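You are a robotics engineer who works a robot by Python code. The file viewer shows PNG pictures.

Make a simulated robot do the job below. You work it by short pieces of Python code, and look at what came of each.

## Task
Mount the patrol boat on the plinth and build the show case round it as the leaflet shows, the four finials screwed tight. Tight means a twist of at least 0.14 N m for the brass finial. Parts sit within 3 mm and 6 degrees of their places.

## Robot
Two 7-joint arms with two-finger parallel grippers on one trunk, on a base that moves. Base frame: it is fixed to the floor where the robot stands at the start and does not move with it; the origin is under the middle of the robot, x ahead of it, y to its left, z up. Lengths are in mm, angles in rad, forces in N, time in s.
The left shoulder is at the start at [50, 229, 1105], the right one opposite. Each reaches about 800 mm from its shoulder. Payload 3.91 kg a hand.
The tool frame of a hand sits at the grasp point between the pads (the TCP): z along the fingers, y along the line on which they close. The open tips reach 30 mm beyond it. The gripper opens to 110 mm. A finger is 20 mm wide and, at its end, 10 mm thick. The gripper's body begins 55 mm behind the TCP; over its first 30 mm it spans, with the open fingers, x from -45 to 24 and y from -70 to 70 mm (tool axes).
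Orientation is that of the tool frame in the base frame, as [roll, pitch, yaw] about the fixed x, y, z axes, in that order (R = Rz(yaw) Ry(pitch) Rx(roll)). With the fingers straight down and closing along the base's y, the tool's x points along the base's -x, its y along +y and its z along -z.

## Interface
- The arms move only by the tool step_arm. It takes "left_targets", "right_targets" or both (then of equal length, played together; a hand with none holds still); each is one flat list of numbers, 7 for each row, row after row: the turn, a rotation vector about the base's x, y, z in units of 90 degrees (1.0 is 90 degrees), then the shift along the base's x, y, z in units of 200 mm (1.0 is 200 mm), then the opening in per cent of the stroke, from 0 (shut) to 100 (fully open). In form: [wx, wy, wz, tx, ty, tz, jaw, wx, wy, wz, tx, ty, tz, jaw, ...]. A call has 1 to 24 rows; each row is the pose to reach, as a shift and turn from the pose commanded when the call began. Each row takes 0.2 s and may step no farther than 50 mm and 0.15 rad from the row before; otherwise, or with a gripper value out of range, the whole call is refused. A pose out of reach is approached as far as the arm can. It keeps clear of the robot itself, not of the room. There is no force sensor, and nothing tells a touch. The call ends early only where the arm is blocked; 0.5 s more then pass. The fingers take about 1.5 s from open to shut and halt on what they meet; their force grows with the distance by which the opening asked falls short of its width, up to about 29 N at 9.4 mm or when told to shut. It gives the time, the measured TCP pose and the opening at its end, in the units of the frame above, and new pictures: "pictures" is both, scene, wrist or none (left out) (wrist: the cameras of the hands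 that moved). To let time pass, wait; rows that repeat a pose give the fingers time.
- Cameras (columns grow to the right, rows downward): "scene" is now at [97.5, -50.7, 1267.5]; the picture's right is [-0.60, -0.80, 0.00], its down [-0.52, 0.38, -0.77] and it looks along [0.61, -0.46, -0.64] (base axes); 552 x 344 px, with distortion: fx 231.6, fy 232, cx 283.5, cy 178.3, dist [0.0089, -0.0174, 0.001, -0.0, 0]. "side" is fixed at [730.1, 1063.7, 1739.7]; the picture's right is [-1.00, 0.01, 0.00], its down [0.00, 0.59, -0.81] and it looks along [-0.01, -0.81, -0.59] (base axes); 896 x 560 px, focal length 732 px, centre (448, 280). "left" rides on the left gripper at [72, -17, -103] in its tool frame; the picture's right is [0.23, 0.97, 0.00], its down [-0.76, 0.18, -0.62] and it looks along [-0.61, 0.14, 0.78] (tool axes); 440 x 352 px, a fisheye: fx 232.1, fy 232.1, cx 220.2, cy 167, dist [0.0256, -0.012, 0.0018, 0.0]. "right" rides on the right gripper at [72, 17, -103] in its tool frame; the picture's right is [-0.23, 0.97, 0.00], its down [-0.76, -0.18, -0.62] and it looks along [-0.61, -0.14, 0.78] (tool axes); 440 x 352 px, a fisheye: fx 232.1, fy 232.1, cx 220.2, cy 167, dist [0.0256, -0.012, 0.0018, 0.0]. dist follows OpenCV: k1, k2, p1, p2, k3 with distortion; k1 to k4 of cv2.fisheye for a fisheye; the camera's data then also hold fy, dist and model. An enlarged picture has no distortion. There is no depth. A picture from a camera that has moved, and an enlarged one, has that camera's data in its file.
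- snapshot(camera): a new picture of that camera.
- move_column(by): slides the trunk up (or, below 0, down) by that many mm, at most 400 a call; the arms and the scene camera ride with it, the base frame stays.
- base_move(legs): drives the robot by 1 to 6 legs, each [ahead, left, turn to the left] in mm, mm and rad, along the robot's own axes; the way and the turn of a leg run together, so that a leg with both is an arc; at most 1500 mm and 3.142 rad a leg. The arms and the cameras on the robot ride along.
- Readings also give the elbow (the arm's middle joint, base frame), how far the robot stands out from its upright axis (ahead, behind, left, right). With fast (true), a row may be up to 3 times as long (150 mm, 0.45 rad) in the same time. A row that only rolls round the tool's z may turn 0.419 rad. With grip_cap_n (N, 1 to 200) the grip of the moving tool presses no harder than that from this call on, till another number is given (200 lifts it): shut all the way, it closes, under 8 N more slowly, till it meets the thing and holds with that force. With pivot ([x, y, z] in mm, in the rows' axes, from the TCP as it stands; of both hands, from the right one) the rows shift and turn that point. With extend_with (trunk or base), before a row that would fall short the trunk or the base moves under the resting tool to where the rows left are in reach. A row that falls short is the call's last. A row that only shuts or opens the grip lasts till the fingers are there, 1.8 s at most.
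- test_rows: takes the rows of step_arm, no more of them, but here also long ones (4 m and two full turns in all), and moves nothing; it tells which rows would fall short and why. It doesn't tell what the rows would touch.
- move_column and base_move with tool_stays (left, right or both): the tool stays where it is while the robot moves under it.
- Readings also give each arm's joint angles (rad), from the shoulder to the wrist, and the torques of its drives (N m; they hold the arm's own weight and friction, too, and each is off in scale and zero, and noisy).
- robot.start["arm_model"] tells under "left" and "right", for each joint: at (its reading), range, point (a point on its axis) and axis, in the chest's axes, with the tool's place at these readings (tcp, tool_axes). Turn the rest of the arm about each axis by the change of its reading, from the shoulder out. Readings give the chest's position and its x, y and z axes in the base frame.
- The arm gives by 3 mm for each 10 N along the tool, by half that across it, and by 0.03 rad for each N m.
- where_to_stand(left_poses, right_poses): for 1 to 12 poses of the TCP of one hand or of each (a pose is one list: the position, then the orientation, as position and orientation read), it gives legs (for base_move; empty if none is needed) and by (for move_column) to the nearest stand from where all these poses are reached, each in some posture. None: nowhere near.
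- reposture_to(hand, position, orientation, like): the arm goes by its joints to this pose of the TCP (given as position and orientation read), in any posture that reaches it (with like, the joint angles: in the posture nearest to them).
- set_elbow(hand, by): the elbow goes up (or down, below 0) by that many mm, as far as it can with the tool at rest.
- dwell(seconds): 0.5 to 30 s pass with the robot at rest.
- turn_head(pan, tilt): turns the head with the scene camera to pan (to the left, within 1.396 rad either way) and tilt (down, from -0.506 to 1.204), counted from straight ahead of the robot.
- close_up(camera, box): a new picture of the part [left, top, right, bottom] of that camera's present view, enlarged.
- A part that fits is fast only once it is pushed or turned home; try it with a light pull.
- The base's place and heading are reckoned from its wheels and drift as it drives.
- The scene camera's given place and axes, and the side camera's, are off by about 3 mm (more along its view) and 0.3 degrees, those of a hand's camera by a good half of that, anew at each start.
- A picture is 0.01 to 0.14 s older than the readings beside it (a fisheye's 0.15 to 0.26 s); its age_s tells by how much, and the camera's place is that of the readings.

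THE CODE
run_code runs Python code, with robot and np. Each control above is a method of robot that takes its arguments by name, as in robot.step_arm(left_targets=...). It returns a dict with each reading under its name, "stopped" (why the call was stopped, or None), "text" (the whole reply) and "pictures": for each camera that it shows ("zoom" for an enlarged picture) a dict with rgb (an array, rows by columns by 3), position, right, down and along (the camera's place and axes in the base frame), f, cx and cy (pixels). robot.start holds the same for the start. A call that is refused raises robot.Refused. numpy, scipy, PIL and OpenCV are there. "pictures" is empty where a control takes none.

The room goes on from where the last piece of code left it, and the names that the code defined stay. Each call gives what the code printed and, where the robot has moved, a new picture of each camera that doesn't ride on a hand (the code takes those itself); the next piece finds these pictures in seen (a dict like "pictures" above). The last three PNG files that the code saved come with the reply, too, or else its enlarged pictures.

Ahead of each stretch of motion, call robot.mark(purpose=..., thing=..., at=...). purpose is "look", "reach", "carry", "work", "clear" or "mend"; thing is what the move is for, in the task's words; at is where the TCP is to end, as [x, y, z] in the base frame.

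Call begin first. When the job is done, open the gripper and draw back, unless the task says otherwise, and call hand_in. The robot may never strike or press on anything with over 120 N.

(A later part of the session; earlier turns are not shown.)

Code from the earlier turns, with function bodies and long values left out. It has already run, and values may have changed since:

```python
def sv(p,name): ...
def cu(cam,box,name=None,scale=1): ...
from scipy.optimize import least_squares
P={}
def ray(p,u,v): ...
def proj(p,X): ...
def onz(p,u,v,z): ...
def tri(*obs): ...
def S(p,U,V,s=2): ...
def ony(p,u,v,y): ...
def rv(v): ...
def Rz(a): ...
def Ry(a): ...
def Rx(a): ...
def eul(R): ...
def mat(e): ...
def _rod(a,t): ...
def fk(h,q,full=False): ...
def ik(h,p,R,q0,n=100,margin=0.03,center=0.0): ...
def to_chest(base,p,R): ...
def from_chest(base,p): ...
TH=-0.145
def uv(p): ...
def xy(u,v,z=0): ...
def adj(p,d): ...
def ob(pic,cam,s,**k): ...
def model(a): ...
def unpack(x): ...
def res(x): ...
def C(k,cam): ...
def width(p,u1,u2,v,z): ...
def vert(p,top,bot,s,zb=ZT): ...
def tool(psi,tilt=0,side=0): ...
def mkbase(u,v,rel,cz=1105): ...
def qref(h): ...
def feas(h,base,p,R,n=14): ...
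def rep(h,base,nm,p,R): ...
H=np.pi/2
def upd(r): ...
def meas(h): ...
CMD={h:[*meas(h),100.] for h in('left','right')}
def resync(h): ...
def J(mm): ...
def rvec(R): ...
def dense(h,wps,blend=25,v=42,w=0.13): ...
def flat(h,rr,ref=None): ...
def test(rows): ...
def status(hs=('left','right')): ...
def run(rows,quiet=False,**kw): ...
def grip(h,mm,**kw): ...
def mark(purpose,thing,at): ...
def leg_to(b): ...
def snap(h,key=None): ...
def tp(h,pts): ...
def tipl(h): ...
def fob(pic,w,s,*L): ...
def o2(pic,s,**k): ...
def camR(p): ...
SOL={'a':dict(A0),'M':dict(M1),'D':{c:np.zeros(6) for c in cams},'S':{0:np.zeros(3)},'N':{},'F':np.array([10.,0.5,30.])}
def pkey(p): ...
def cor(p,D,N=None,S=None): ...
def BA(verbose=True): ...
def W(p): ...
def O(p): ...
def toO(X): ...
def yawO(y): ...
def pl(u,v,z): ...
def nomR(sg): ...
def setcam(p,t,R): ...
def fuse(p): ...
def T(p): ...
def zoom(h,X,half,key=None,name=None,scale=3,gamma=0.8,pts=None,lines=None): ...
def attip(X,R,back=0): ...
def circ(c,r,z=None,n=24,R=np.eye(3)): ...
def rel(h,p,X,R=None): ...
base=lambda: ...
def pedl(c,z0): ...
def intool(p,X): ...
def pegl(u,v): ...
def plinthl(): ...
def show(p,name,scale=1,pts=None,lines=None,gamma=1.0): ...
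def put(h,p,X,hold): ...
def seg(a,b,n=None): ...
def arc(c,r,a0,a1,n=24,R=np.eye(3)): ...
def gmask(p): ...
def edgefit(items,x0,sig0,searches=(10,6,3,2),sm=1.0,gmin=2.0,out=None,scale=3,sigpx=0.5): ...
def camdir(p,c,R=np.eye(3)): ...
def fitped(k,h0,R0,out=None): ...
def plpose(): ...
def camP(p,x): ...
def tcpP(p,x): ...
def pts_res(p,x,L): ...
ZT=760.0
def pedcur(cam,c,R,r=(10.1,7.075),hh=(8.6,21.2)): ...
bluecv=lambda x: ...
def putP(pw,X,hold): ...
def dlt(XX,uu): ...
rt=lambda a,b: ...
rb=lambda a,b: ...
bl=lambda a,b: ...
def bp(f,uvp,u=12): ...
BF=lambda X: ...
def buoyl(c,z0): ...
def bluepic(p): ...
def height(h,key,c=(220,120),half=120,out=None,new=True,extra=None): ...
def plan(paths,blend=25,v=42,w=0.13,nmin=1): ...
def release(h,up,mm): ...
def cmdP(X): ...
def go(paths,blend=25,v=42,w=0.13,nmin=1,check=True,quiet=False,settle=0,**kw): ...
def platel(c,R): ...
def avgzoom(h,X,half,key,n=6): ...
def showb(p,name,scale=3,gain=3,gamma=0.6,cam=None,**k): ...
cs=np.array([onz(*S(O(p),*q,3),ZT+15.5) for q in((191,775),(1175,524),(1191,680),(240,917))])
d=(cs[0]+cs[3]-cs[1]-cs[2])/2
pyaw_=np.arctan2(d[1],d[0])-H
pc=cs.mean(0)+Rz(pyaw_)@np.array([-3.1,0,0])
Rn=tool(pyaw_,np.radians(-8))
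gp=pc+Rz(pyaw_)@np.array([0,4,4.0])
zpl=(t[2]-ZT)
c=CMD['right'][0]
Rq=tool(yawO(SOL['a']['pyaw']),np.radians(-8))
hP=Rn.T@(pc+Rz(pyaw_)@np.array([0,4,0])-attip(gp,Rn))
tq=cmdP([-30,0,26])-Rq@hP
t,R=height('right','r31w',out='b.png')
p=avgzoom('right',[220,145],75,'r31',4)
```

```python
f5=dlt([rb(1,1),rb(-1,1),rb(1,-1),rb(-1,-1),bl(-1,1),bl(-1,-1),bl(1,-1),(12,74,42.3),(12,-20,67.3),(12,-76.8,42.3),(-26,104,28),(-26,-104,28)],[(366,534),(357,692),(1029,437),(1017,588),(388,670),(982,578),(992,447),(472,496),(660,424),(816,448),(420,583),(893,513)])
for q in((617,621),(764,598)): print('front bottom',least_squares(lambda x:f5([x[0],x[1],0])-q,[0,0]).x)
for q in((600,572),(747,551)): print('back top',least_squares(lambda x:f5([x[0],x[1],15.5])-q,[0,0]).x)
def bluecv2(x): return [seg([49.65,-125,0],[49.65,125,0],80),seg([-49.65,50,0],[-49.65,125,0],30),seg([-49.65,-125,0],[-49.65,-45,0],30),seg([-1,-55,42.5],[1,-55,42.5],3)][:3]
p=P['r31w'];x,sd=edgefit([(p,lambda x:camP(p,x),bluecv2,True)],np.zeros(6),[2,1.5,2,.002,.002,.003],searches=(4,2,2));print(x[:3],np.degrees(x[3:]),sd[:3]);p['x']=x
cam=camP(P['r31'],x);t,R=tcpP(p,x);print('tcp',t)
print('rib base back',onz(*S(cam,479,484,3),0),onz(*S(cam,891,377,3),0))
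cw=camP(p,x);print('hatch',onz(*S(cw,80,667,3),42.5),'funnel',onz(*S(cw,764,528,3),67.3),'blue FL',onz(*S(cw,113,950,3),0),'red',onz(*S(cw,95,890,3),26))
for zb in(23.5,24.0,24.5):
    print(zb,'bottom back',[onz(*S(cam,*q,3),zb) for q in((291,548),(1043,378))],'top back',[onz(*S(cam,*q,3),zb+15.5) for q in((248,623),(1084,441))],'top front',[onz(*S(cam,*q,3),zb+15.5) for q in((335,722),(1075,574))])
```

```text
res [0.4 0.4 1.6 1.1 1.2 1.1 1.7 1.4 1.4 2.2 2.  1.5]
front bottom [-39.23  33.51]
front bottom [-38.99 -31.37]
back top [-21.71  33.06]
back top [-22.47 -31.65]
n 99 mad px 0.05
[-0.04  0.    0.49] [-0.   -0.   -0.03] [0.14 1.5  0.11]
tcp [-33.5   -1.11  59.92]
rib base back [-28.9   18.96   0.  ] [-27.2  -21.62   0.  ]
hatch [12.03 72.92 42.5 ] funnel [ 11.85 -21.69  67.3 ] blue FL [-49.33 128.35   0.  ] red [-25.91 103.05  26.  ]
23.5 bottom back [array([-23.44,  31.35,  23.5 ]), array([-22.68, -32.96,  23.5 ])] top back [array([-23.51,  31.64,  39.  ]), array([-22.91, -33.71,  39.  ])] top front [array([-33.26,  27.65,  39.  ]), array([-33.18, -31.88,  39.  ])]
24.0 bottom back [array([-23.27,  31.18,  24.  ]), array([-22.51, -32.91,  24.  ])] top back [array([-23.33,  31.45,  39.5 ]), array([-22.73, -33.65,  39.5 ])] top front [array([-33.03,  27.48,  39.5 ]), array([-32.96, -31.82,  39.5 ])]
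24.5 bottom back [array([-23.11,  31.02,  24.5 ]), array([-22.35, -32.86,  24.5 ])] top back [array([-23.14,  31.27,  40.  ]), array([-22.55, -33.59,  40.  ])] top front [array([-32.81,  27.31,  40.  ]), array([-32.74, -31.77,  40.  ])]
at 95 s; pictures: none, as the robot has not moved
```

```python
pw=P['r31w'];t,R=tcpP(pw,pw['x'])
hP=R.T@(np.array([-22.73-8,-1.0,24.4])-t);RPh=R.T@Rz(0.012);print(hP)
Rp=plpose()[1];Rn=Rp@Rz(-0.012)@Rp.T@CMD['right'][1]
oc=CMD['right'][0]+CMD['right'][1]@hP
c=oc+Rp@np.array([0.45,-0.3,-24.4])-Rn@hP
mark('carry','name plate',c)
go({'right':[(c+[0,0,7.5],Rn,None,8)]},settle=1,quiet=True)
def meas_plate(key,out=None):
    p=zoom('right',[220,120],120,key,out)
    x,sd=edgefit([(p,lambda x:camP(p,x),bluecv2,True)],np.zeros(6),[2,1.5,2,.002,.002,.003],searches=(4,2,2))
    cv=lambda x:bluecv2(x)+[seg([7.5,80,42.5],[16.5,80,42.5],6),seg([7.5,68,42.5],[16.5,68,42.5],6),seg([3,-55,42.5],[21,-55,42.5],12)]
    x,sd=edgefit([(p,lambda x:camP(p,x),cv,True)],x,[2,1.5,2,.002,.002,.003],searches=(5,2,2));p['x']=x
    t,R=tcpP(p,x);print(key,'plate',t+R@hP,'yaw',np.arctan2((R@RPh)[1,0],(R@RPh)[0,0]).round(4),'corr',x[:3],sd[:3]);return t+R@hP
p=P['r31w'];cv=lambda x:bluecv2(x)+[seg([7.5,80,42.5],[16.5,80,42.5],6),seg([7.5,68,42.5],[16.5,68,42.5],6),seg([3,-55,42.5],[21,-55,42.5],12)]
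x,sd=edgefit([(p,lambda x:camP(p,x),cv,True)],p['x'],[2,1.5,2,.002,.002,.003],searches=(5,2,2));t,R=tcpP(p,x);ref=t+R@hP+[0.45,-0.3,0];print('target in this frame',ref)
b=meas_plate('r32w','a.png')
```

```text
[-1.94 -0.05 35.57]
n 123 mad px 0.07
target in this frame [-30.26  -0.4   24.33]
n 87 mad px 0.06
n 104 mad px 0.12
r32w plate [-30.64  -0.58   7.3 ] yaw 0.0014 corr [-1.51  0.59  0.15] [0.1  0.05 0.09]
at 96 s; pictures: scene, side, a.png
```

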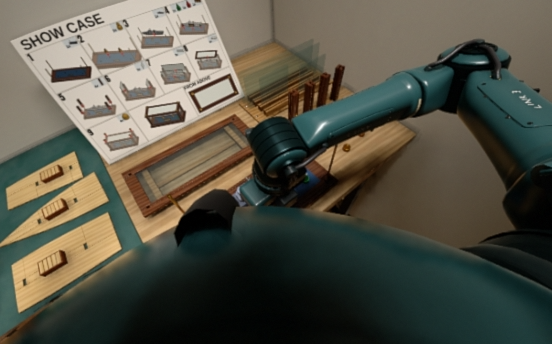

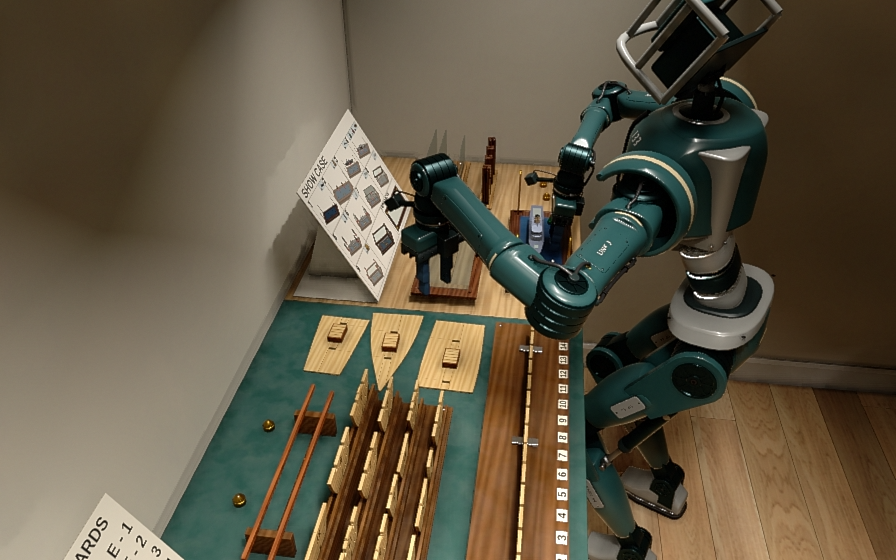

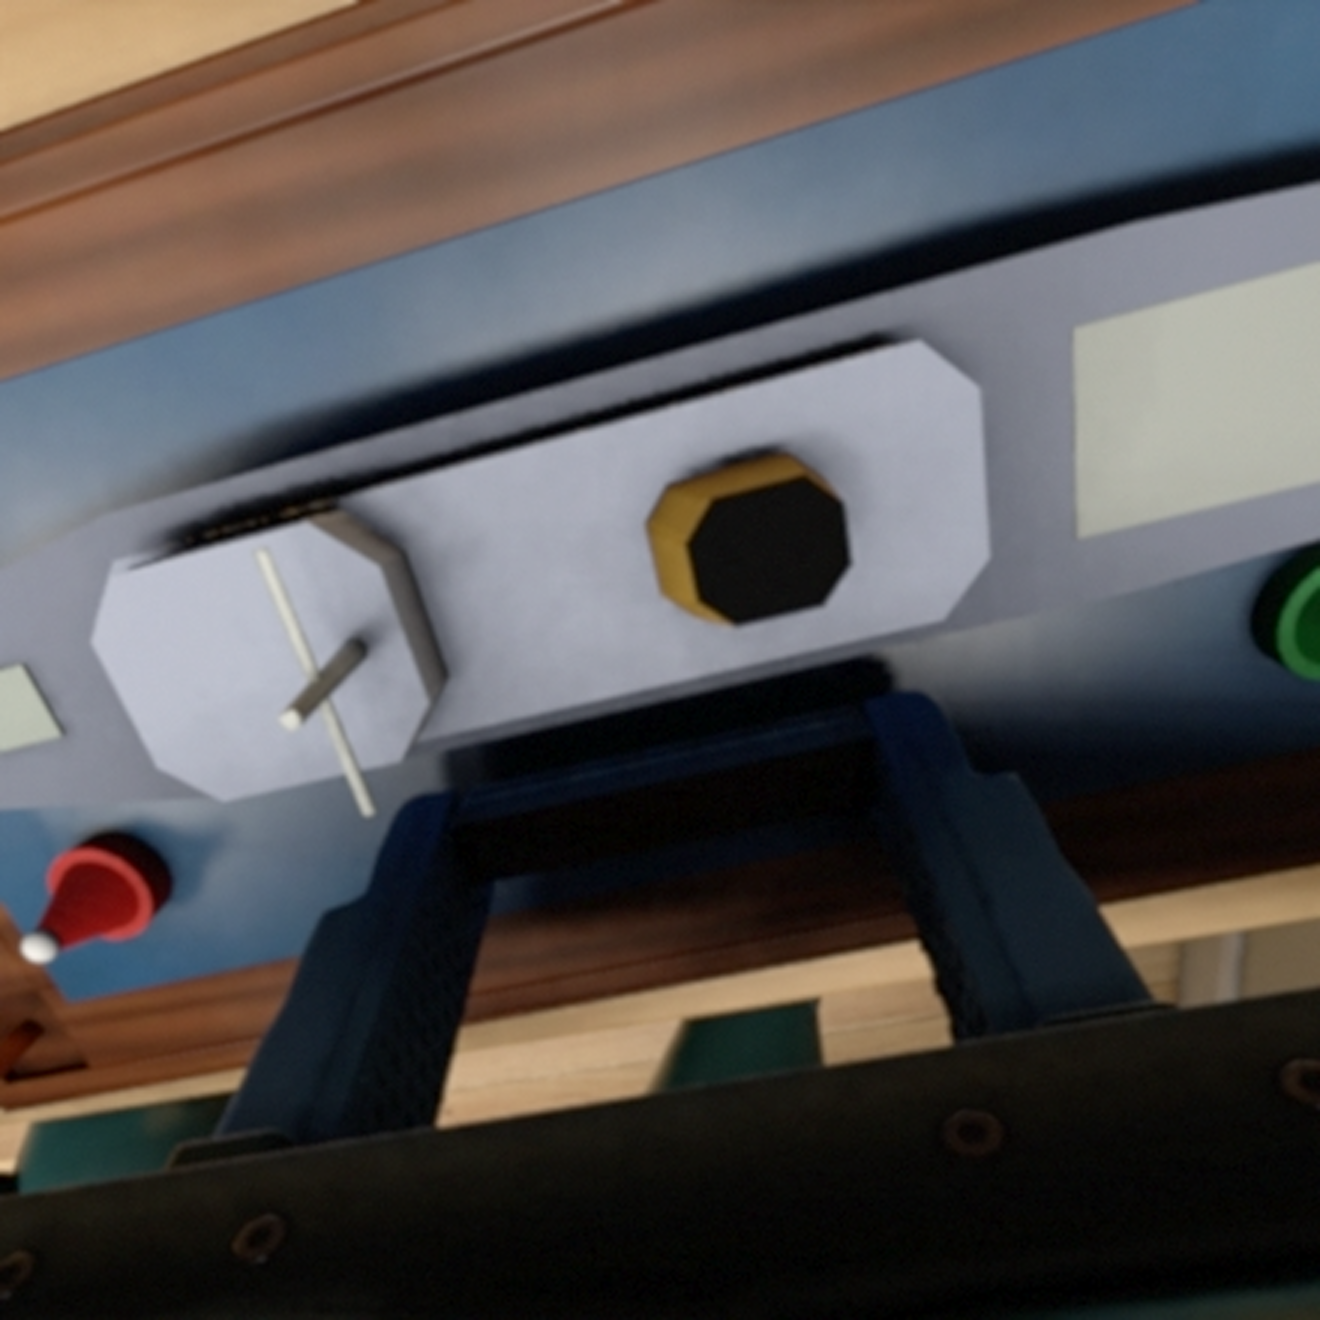

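```python
c=putP(P['r32w'],[-30.26,-0.4,0],hP)
mark('work','name plate',c)
go({'right':[(c+[0,0,1.5],None,None,2.5)]})
b=meas_plate('r33w')
if b[2]<2.9:
    go({'right':[(c+[0,0,-4.5],None,None,3)]});b=meas_plate('r34w')
p=avgzoom('right',[220,145],75,'r34',4);showb(p,'a.png',2,gain=3)
```

```text
right p [ 472.6 -383.8  818.8] err [ 0.19  0.11 -1.69] rot [-0.14  0.05  0.18] w 63.3 q [ 1.32  0.48 -1.7   2.22 -2.03  1.49  1.32] elbow uv [ 407. -598. 1030.] tq [10.69 -1.06  5.2   2.3  -0.06 -0.11  0.07]
t 96.7 base [237.2, -178.7, -0.581] chest [239.3, -176.6, 1100.9]
n 81 mad px 0.07
n 96 mad px 0.08
r33w plate [-30.43  -0.6    0.53] yaw 0.0029 corr [-0.38 -0.29  0.44] [0.09 0.06 0.09]
right p [ 473.  -384.4  819.6] err [ 0.59 -0.49  5.11] rot [-0.39 -0.09  0.15] w 63.3 q [ 1.32  0.47 -1.7   2.22 -2.04  1.49  1.32] elbow uv [ 408. -600. 1028.] tq [ 7.64 -1.47  2.71  1.35  0.22 -0.49  0.1 ]
t 97.4 base [237.2, -178.7, -0.581] chest [238.9, -176.4, 1101.2]
n 81 mad px 0.07
n 95 mad px 0.09
r34w plate [-30.28  -0.37  -1.18] yaw 0.0021 corr [-0.65 -0.05 -1.55] [0.1  0.06 0.09]
at 97 s; pictures: scene, side, a.png
```

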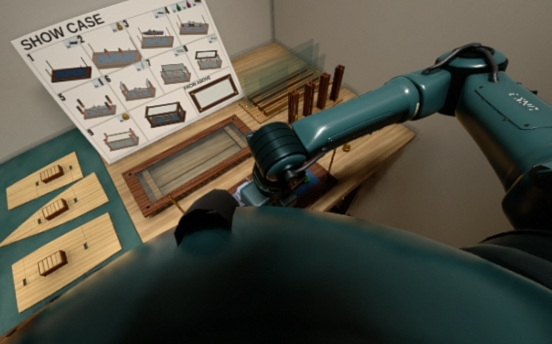

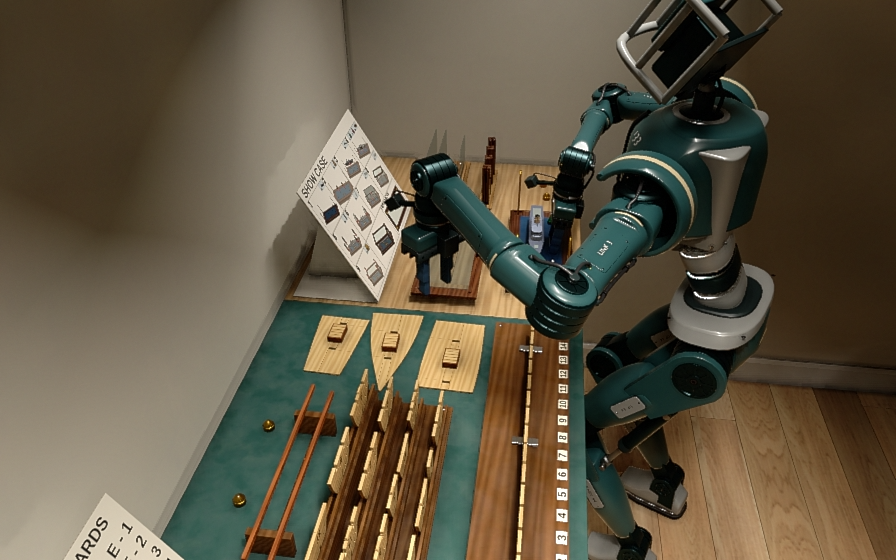

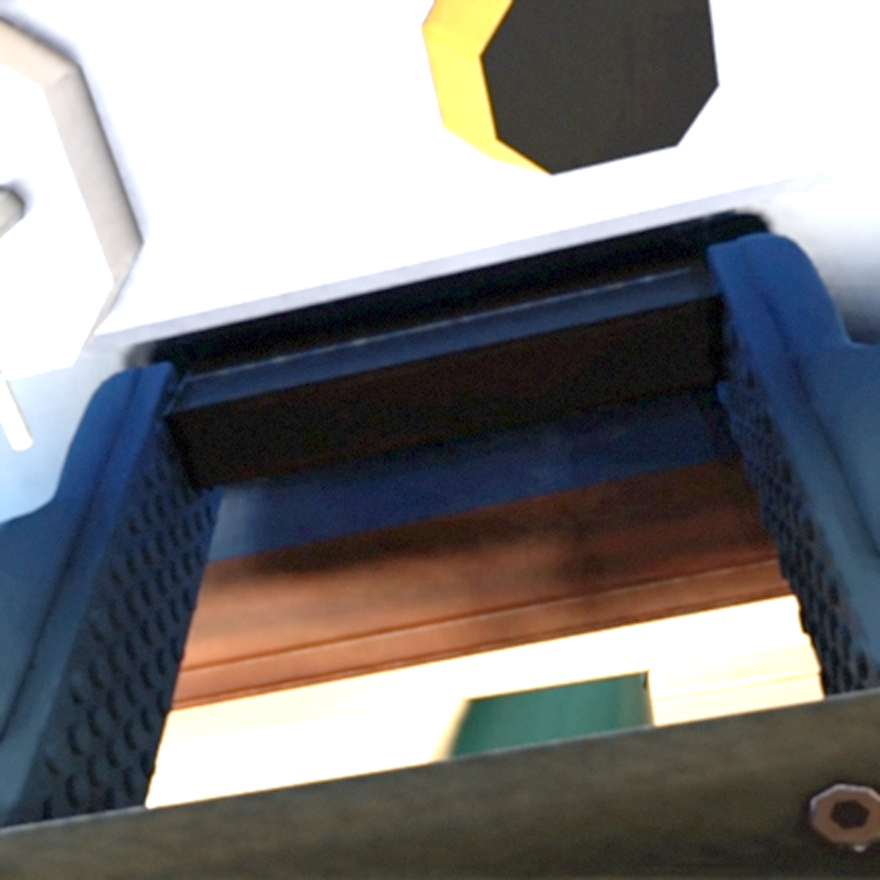

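```python
PYO=yawO(SOL['a']['pyaw']);j=J(30)
def tst(h,L): return robot.test_rows(**{h+'_targets':flat(h,[(p_,R_,j) for p_,R_ in L])})['text']
up=(CMD['right'][0]+[0,0,200],CMD['right'][1])
posts={k:toO(SOL['M']['post%d'%k]) for k in(1,2,3,4)}
for k,(a,b) in {3:(-1,1),2:(1,1),4:(1,-1),1:(-1,-1)}.items():
    for ps in(0,H):
        R_=tool(PYO+ps);X=posts[k].copy()
        L=[up,(X+[0,0,130],R_),(X+[0,0,-20],R_),(X+[0,0,140],R_),(cmdP([56*a,146*b,120+88+15]),R_),(cmdP([56*a,146*b,80]),R_)]
        print(k,(a,b),round(ps,2),tst('right',L)[:330])
```

```text
3 (-1, 1) 0 every row is in reach
3 (-1, 1) 1.57 every row is in reach
2 (1, 1) 0 every row is in reach
2 (1, 1) 1.57 every row is in reach
4 (1, -1) 0 every row is in reach
4 (1, -1) 1.57 every row is in reach
1 (-1, -1) 0 every row is in reach
1 (-1, -1) 1.57 every row is in reach
at 97 s; pictures: scene, side
```

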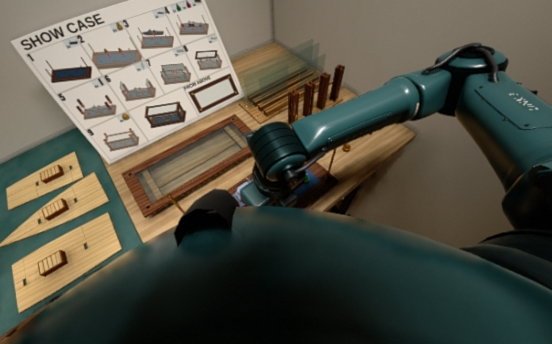

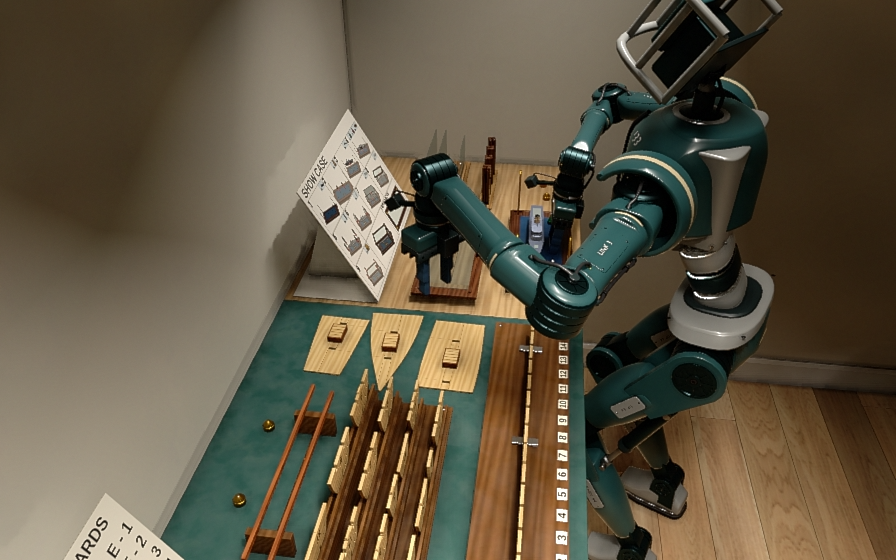

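```python
mark('clear','name plate',CMD['right'][0]+[0,0,120]);release('right',4,72)
c=CMD['right'][0];R_=CMD['right'][1]
Rk=tool(yawO(TH+0.009));X=posts[1].copy()
mark('reach','corner post',X+[0,0,-20])
go({'right':[(c-140*R_[:,2]+xy(14,0,0),None,J(66)),(X+xy(-40,25,90),Rk,J(36)),(X+[0,0,38],Rk,J(34))]},blend=45,v=42,settle=1)
def postl(top,R,L=107.5,a=10.5):
    sq=lambda s,z:[np.array(top)+R@np.array([s*i,s*j_,z]) for i,j_ in((1,1),(1,-1),(-1,-1),(-1,1),(1,1))]
    return [sq(a,0),sq(3,0),sq(a,-L)]
p=avgzoom('right',X+[0,0,-35],65,'r35',3);showb(p,'a.png',3,gain=1.5,lines=postl(X,Rz(yawO(TH+0.009))))
```

```text
right p [ 621.4 -621.7  912. ] err [-0.78 -0.36 -0.03] rot [-0.02  0.12  0.21] w 35.2 q [ 1.51  0.47 -1.47  1.24 -1.65  1.62  0.32] elbow uv [ 417. -599. 1092.] tq [16.33 -0.08  5.92  1.2   0.02 -0.11  0.15]
t 101.5 base [237.2, -178.7, -0.581] chest [239.7, -175.7, 1104.8]
at 101 s; pictures: scene, side, a.png
```

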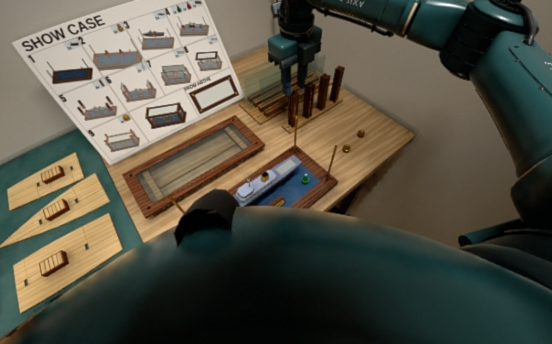

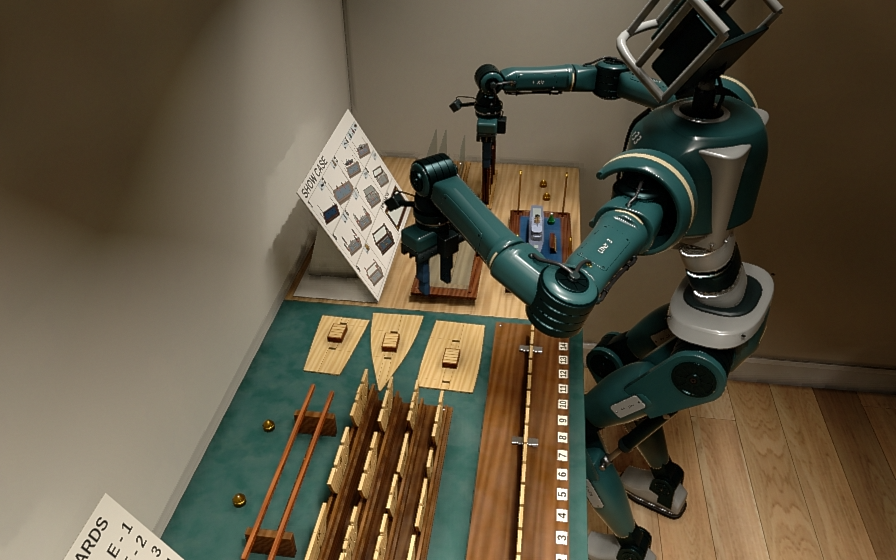

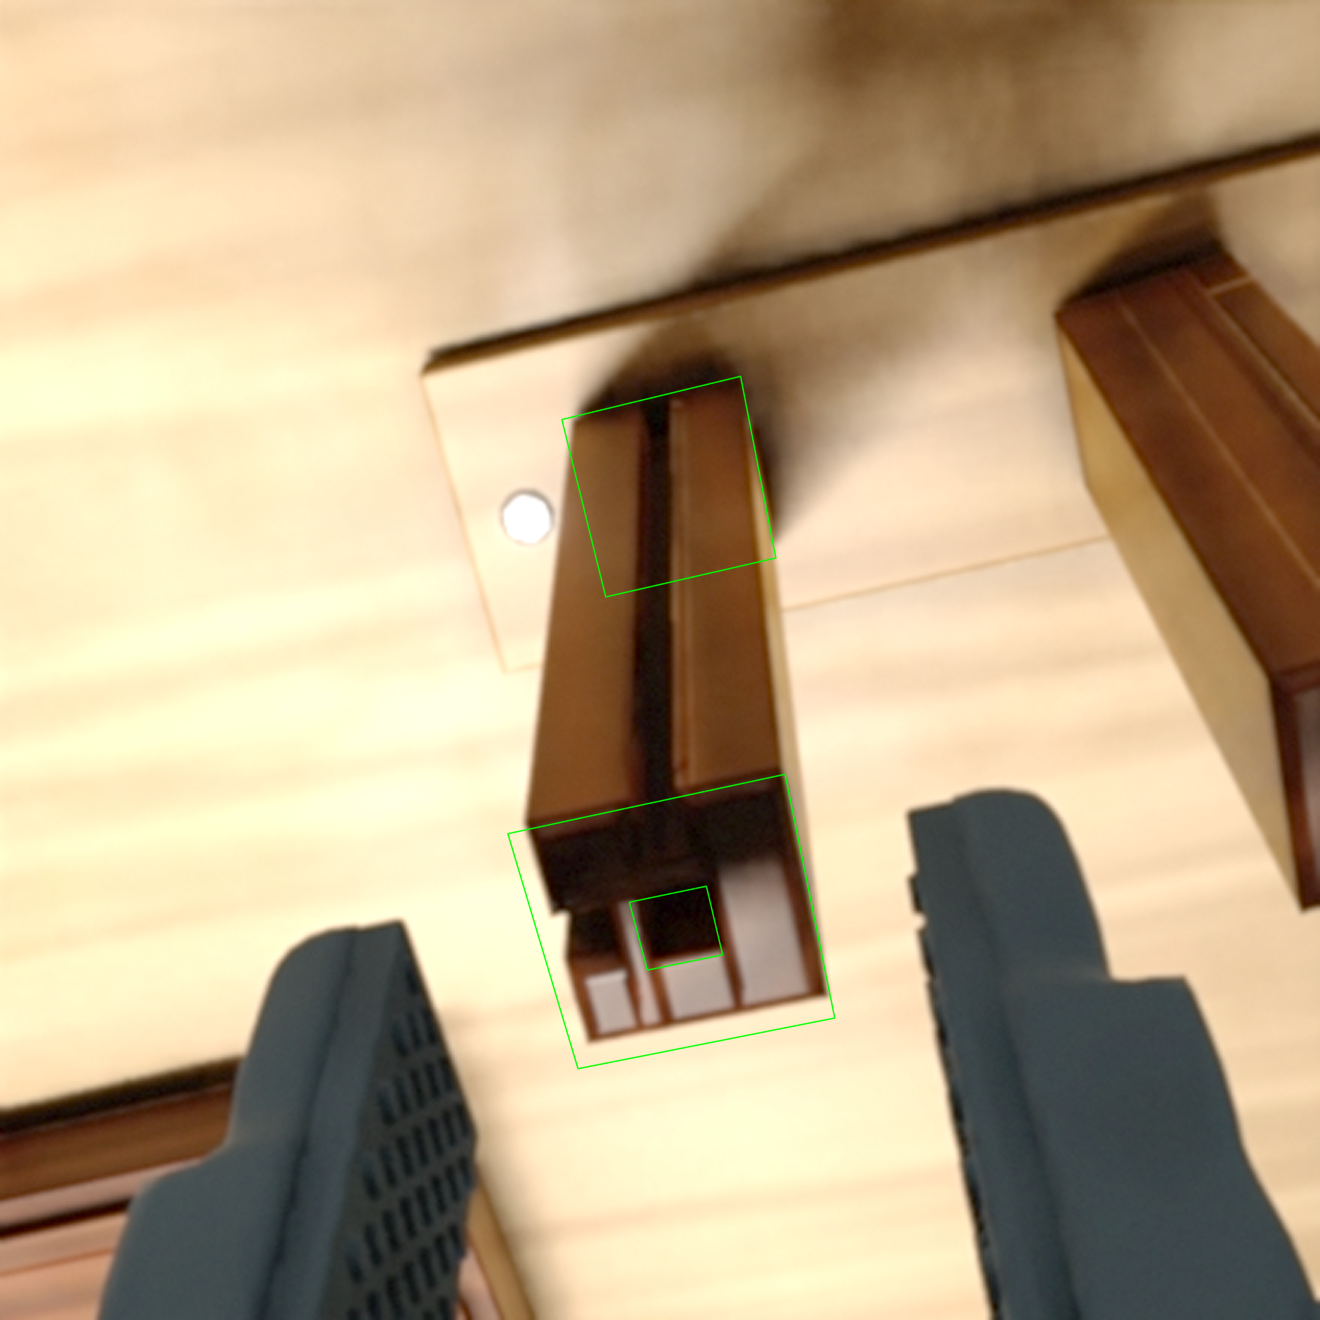

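```python
LP=108.0
def postcur(top,R,cam,a=10.0,c=1.0,L=None):
    "visible long edges and the end edges of a post; top = centre of its top face"
    L=L or LP;top=np.array(top);f=lambda x,y,z:top+R@np.array([x,y,z]);d=R.T@(cam['position']-top);out=[]
    out+=[seg(f(a,s*a,-4),f(a,s*a,-L+1),30) for s in(1,-1) if not (s*d[1]>a)]
    for s in(1,-1):
        if s*d[1]>a: out.append(seg(f(-a,s*a,-4),f(-a,s*a,-L+1),30))
    out+=[seg(f(-a+c,-a+2,0),f(-a+c,-3,0),6),seg(f(-a+c,3,0),f(-a+c,a-2,0),6)]
    out+=[seg(f(a,-a,-L),f(a,-3,-L),6),seg(f(a,3,-L),f(a,a,-L),6)]
    return out
def fitpost(p,cam,top,R,sig=(1.5,1.5,0.7,0.004,0.004,0.03),out=None):
    x,sd=edgefit([(p,lambda x:cam,lambda x:postcur(top+x[:3],rv(x[3:])@R,cam),True)],np.zeros(6),sig,searches=(9,5,3,2),out=[out])
    print('post',x[:3],np.degrees(x[3:]),'sd',sd[:3],np.degrees(sd[3:]));return top+x[:3],rv(x[3:])@R
p=P['r35'];c_=O(p)
cs=np.array([onz(*S(c_,*q,3),873) for q in((527,826),(783,776),(826,995),(590,1041))]);print(uv(cs),[uv(onz(*S(c_,*q,3),766)) for q in((574,419),(743,382))])
top,Rpo=fitpost(p,c_,X,Rz(yawO(TH+0.009)),out='a.png');print(uv(top),p['raw'],p['cmd'][0])
```

```text
[[ 715.69 -515.8   873.  ]
 [ 715.34 -535.22  873.  ]
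 [ 696.5  -535.11  873.  ]
 [ 696.56 -515.85  873.  ]] [array([ 715.47, -515.77,  766.  ]), array([ 715.09, -535.58,  766.  ])]
n 77 mad px 0.36
post [-0.85  0.43 -1.66] [ 0.1   0.1  -4.51] sd [0.04 0.02 0.02] [0.06 0.   0.35]
[ 704.53 -524.62  872.37] (array([ 622.83, -621.39,  912.89]), array([ 621.4, -621.7,  912. ])) [ 622.18 -621.34  912.03]
at 101 s; pictures: a.png
```

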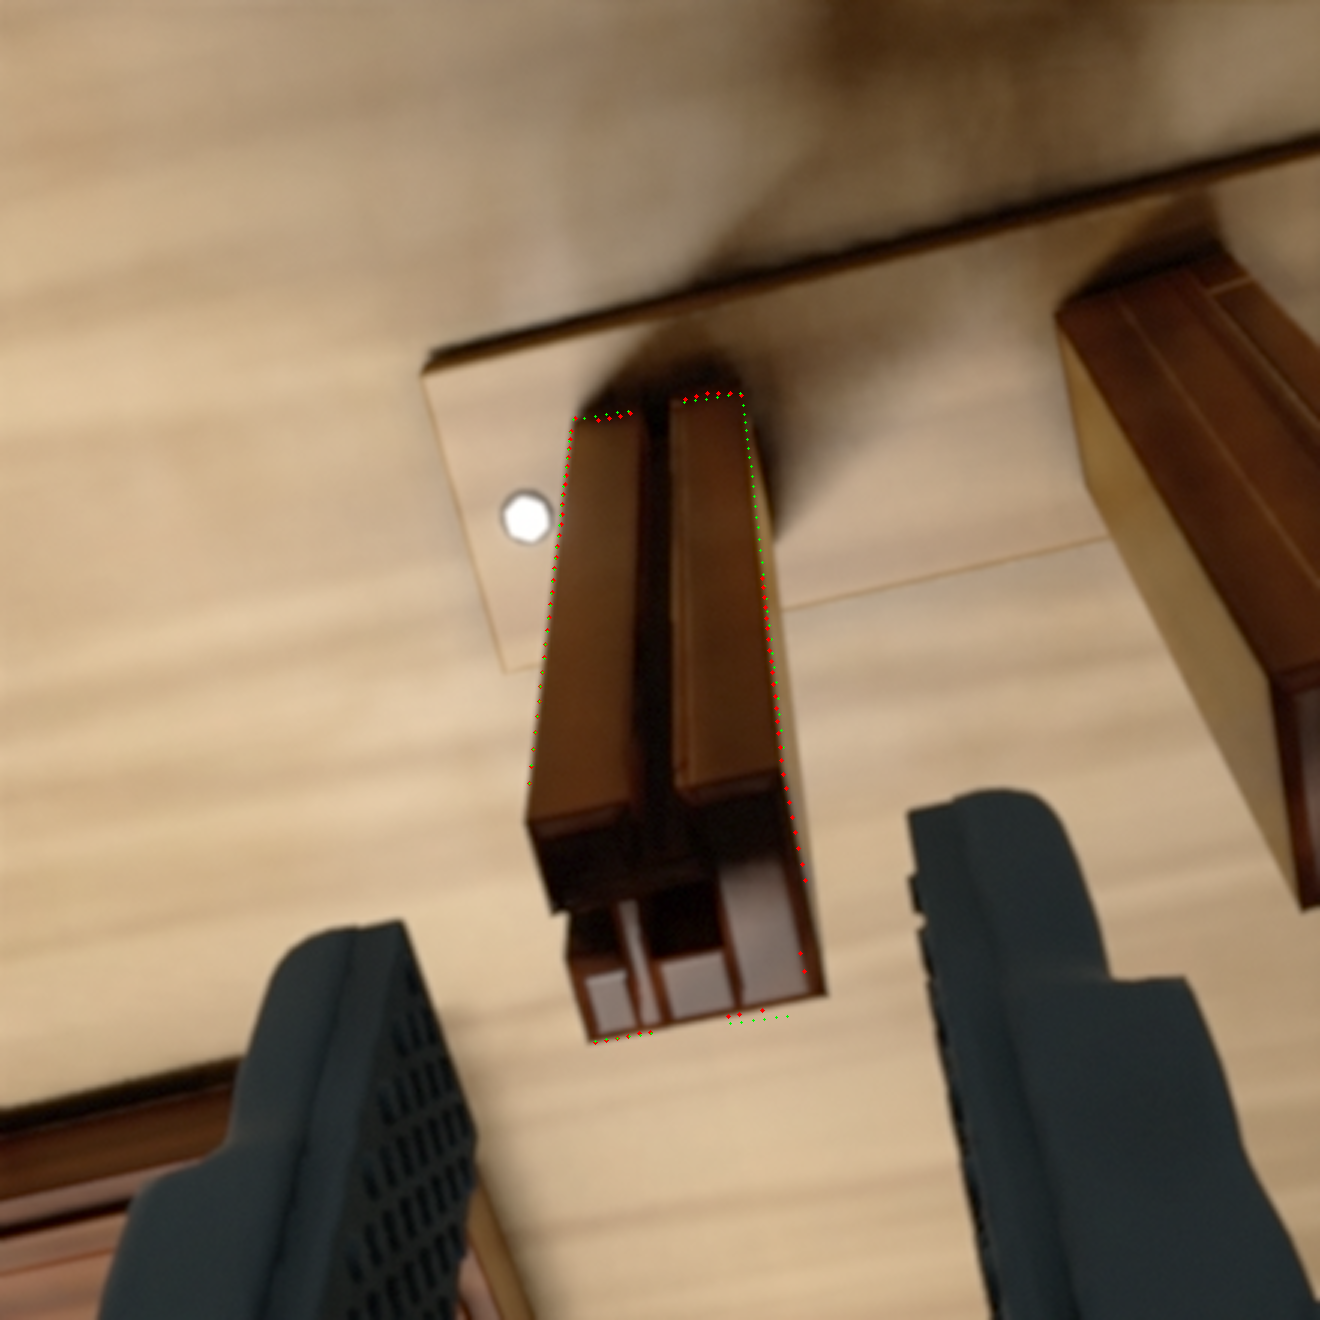

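```python
top=xy(706.0,-525.5,874);Rk=tool(TH-0.004)
c=rel('right',p,top+[0,0,-20]);c[2]=854
go({'right':[(c,Rk,J(30))]},v=20,quiet=True)
grip('right',0)
p=avgzoom('right',[220,150],85,'r36',3);showb(p,'b.png',3,gain=1.5,lines=postl(top,Rz(TH),a=10))
hPo=np.array([0,0,88.]);Rq=tool(PYO)
tq=cmdP([-56-13,-146,120.3+8])-Rq@hPo
mark('carry','corner post',tq)
go({'right':[(c+[0,0,35],None,None,18),(c+[0,0,170],None,None),(tq+[0,0,26],Rq,None),(tq,Rq,None)]},blend=30,v=40,settle=1)
p=avgzoom('right',[215,110],50,'r37',3);showb(p,'a.png',3,gain=1.5,lines=plinthl())
t,R=height('right','r37w',out='c.png')
```

```text
right p [ 623.1 -621.2  851.3] err [ 0.37  0.59 -2.7 ] rot [-0.27  0.39  0.12] w 19.8 q [ 1.41  0.46 -1.51  1.21 -1.7   1.52  0.32] elbow uv [ 416. -598. 1058.] tq [16.43 -1.33  5.91  1.3   0.19 -0.06  0.1 ]
t 103.3 base [237.2, -178.7, -0.581] chest [239.7, -175.8, 1104.8]
right p [ 419.2 -525.2  997.8] err [-0.84 -0.51 -1.99] rot [-0.01  0.23  0.14] w 19.7 q [ 1.72  0.95 -1.41  2.22 -1.33  1.75  0.83] elbow uv [ 284. -668. 1131.] tq [10.29 -0.92  5.39 -0.63  0.05 -0.1   0.12]
t 106.4 base [237.2, -178.7, -0.581] chest [238.4, -176.3, 1100.6]
n 135 mad px 0.10
n 135 mad px 0.20
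r37w tcp in plinth [ -69.79 -145.87  216.38] vs cmd [-0.79  0.13  0.08] corr [-0.54  0.39  1.54] [-0.08 -0.01 -0.1 ] [0.45 0.38 0.34]
at 106 s; pictures: scene, side, b.png, a.png, c.png
```

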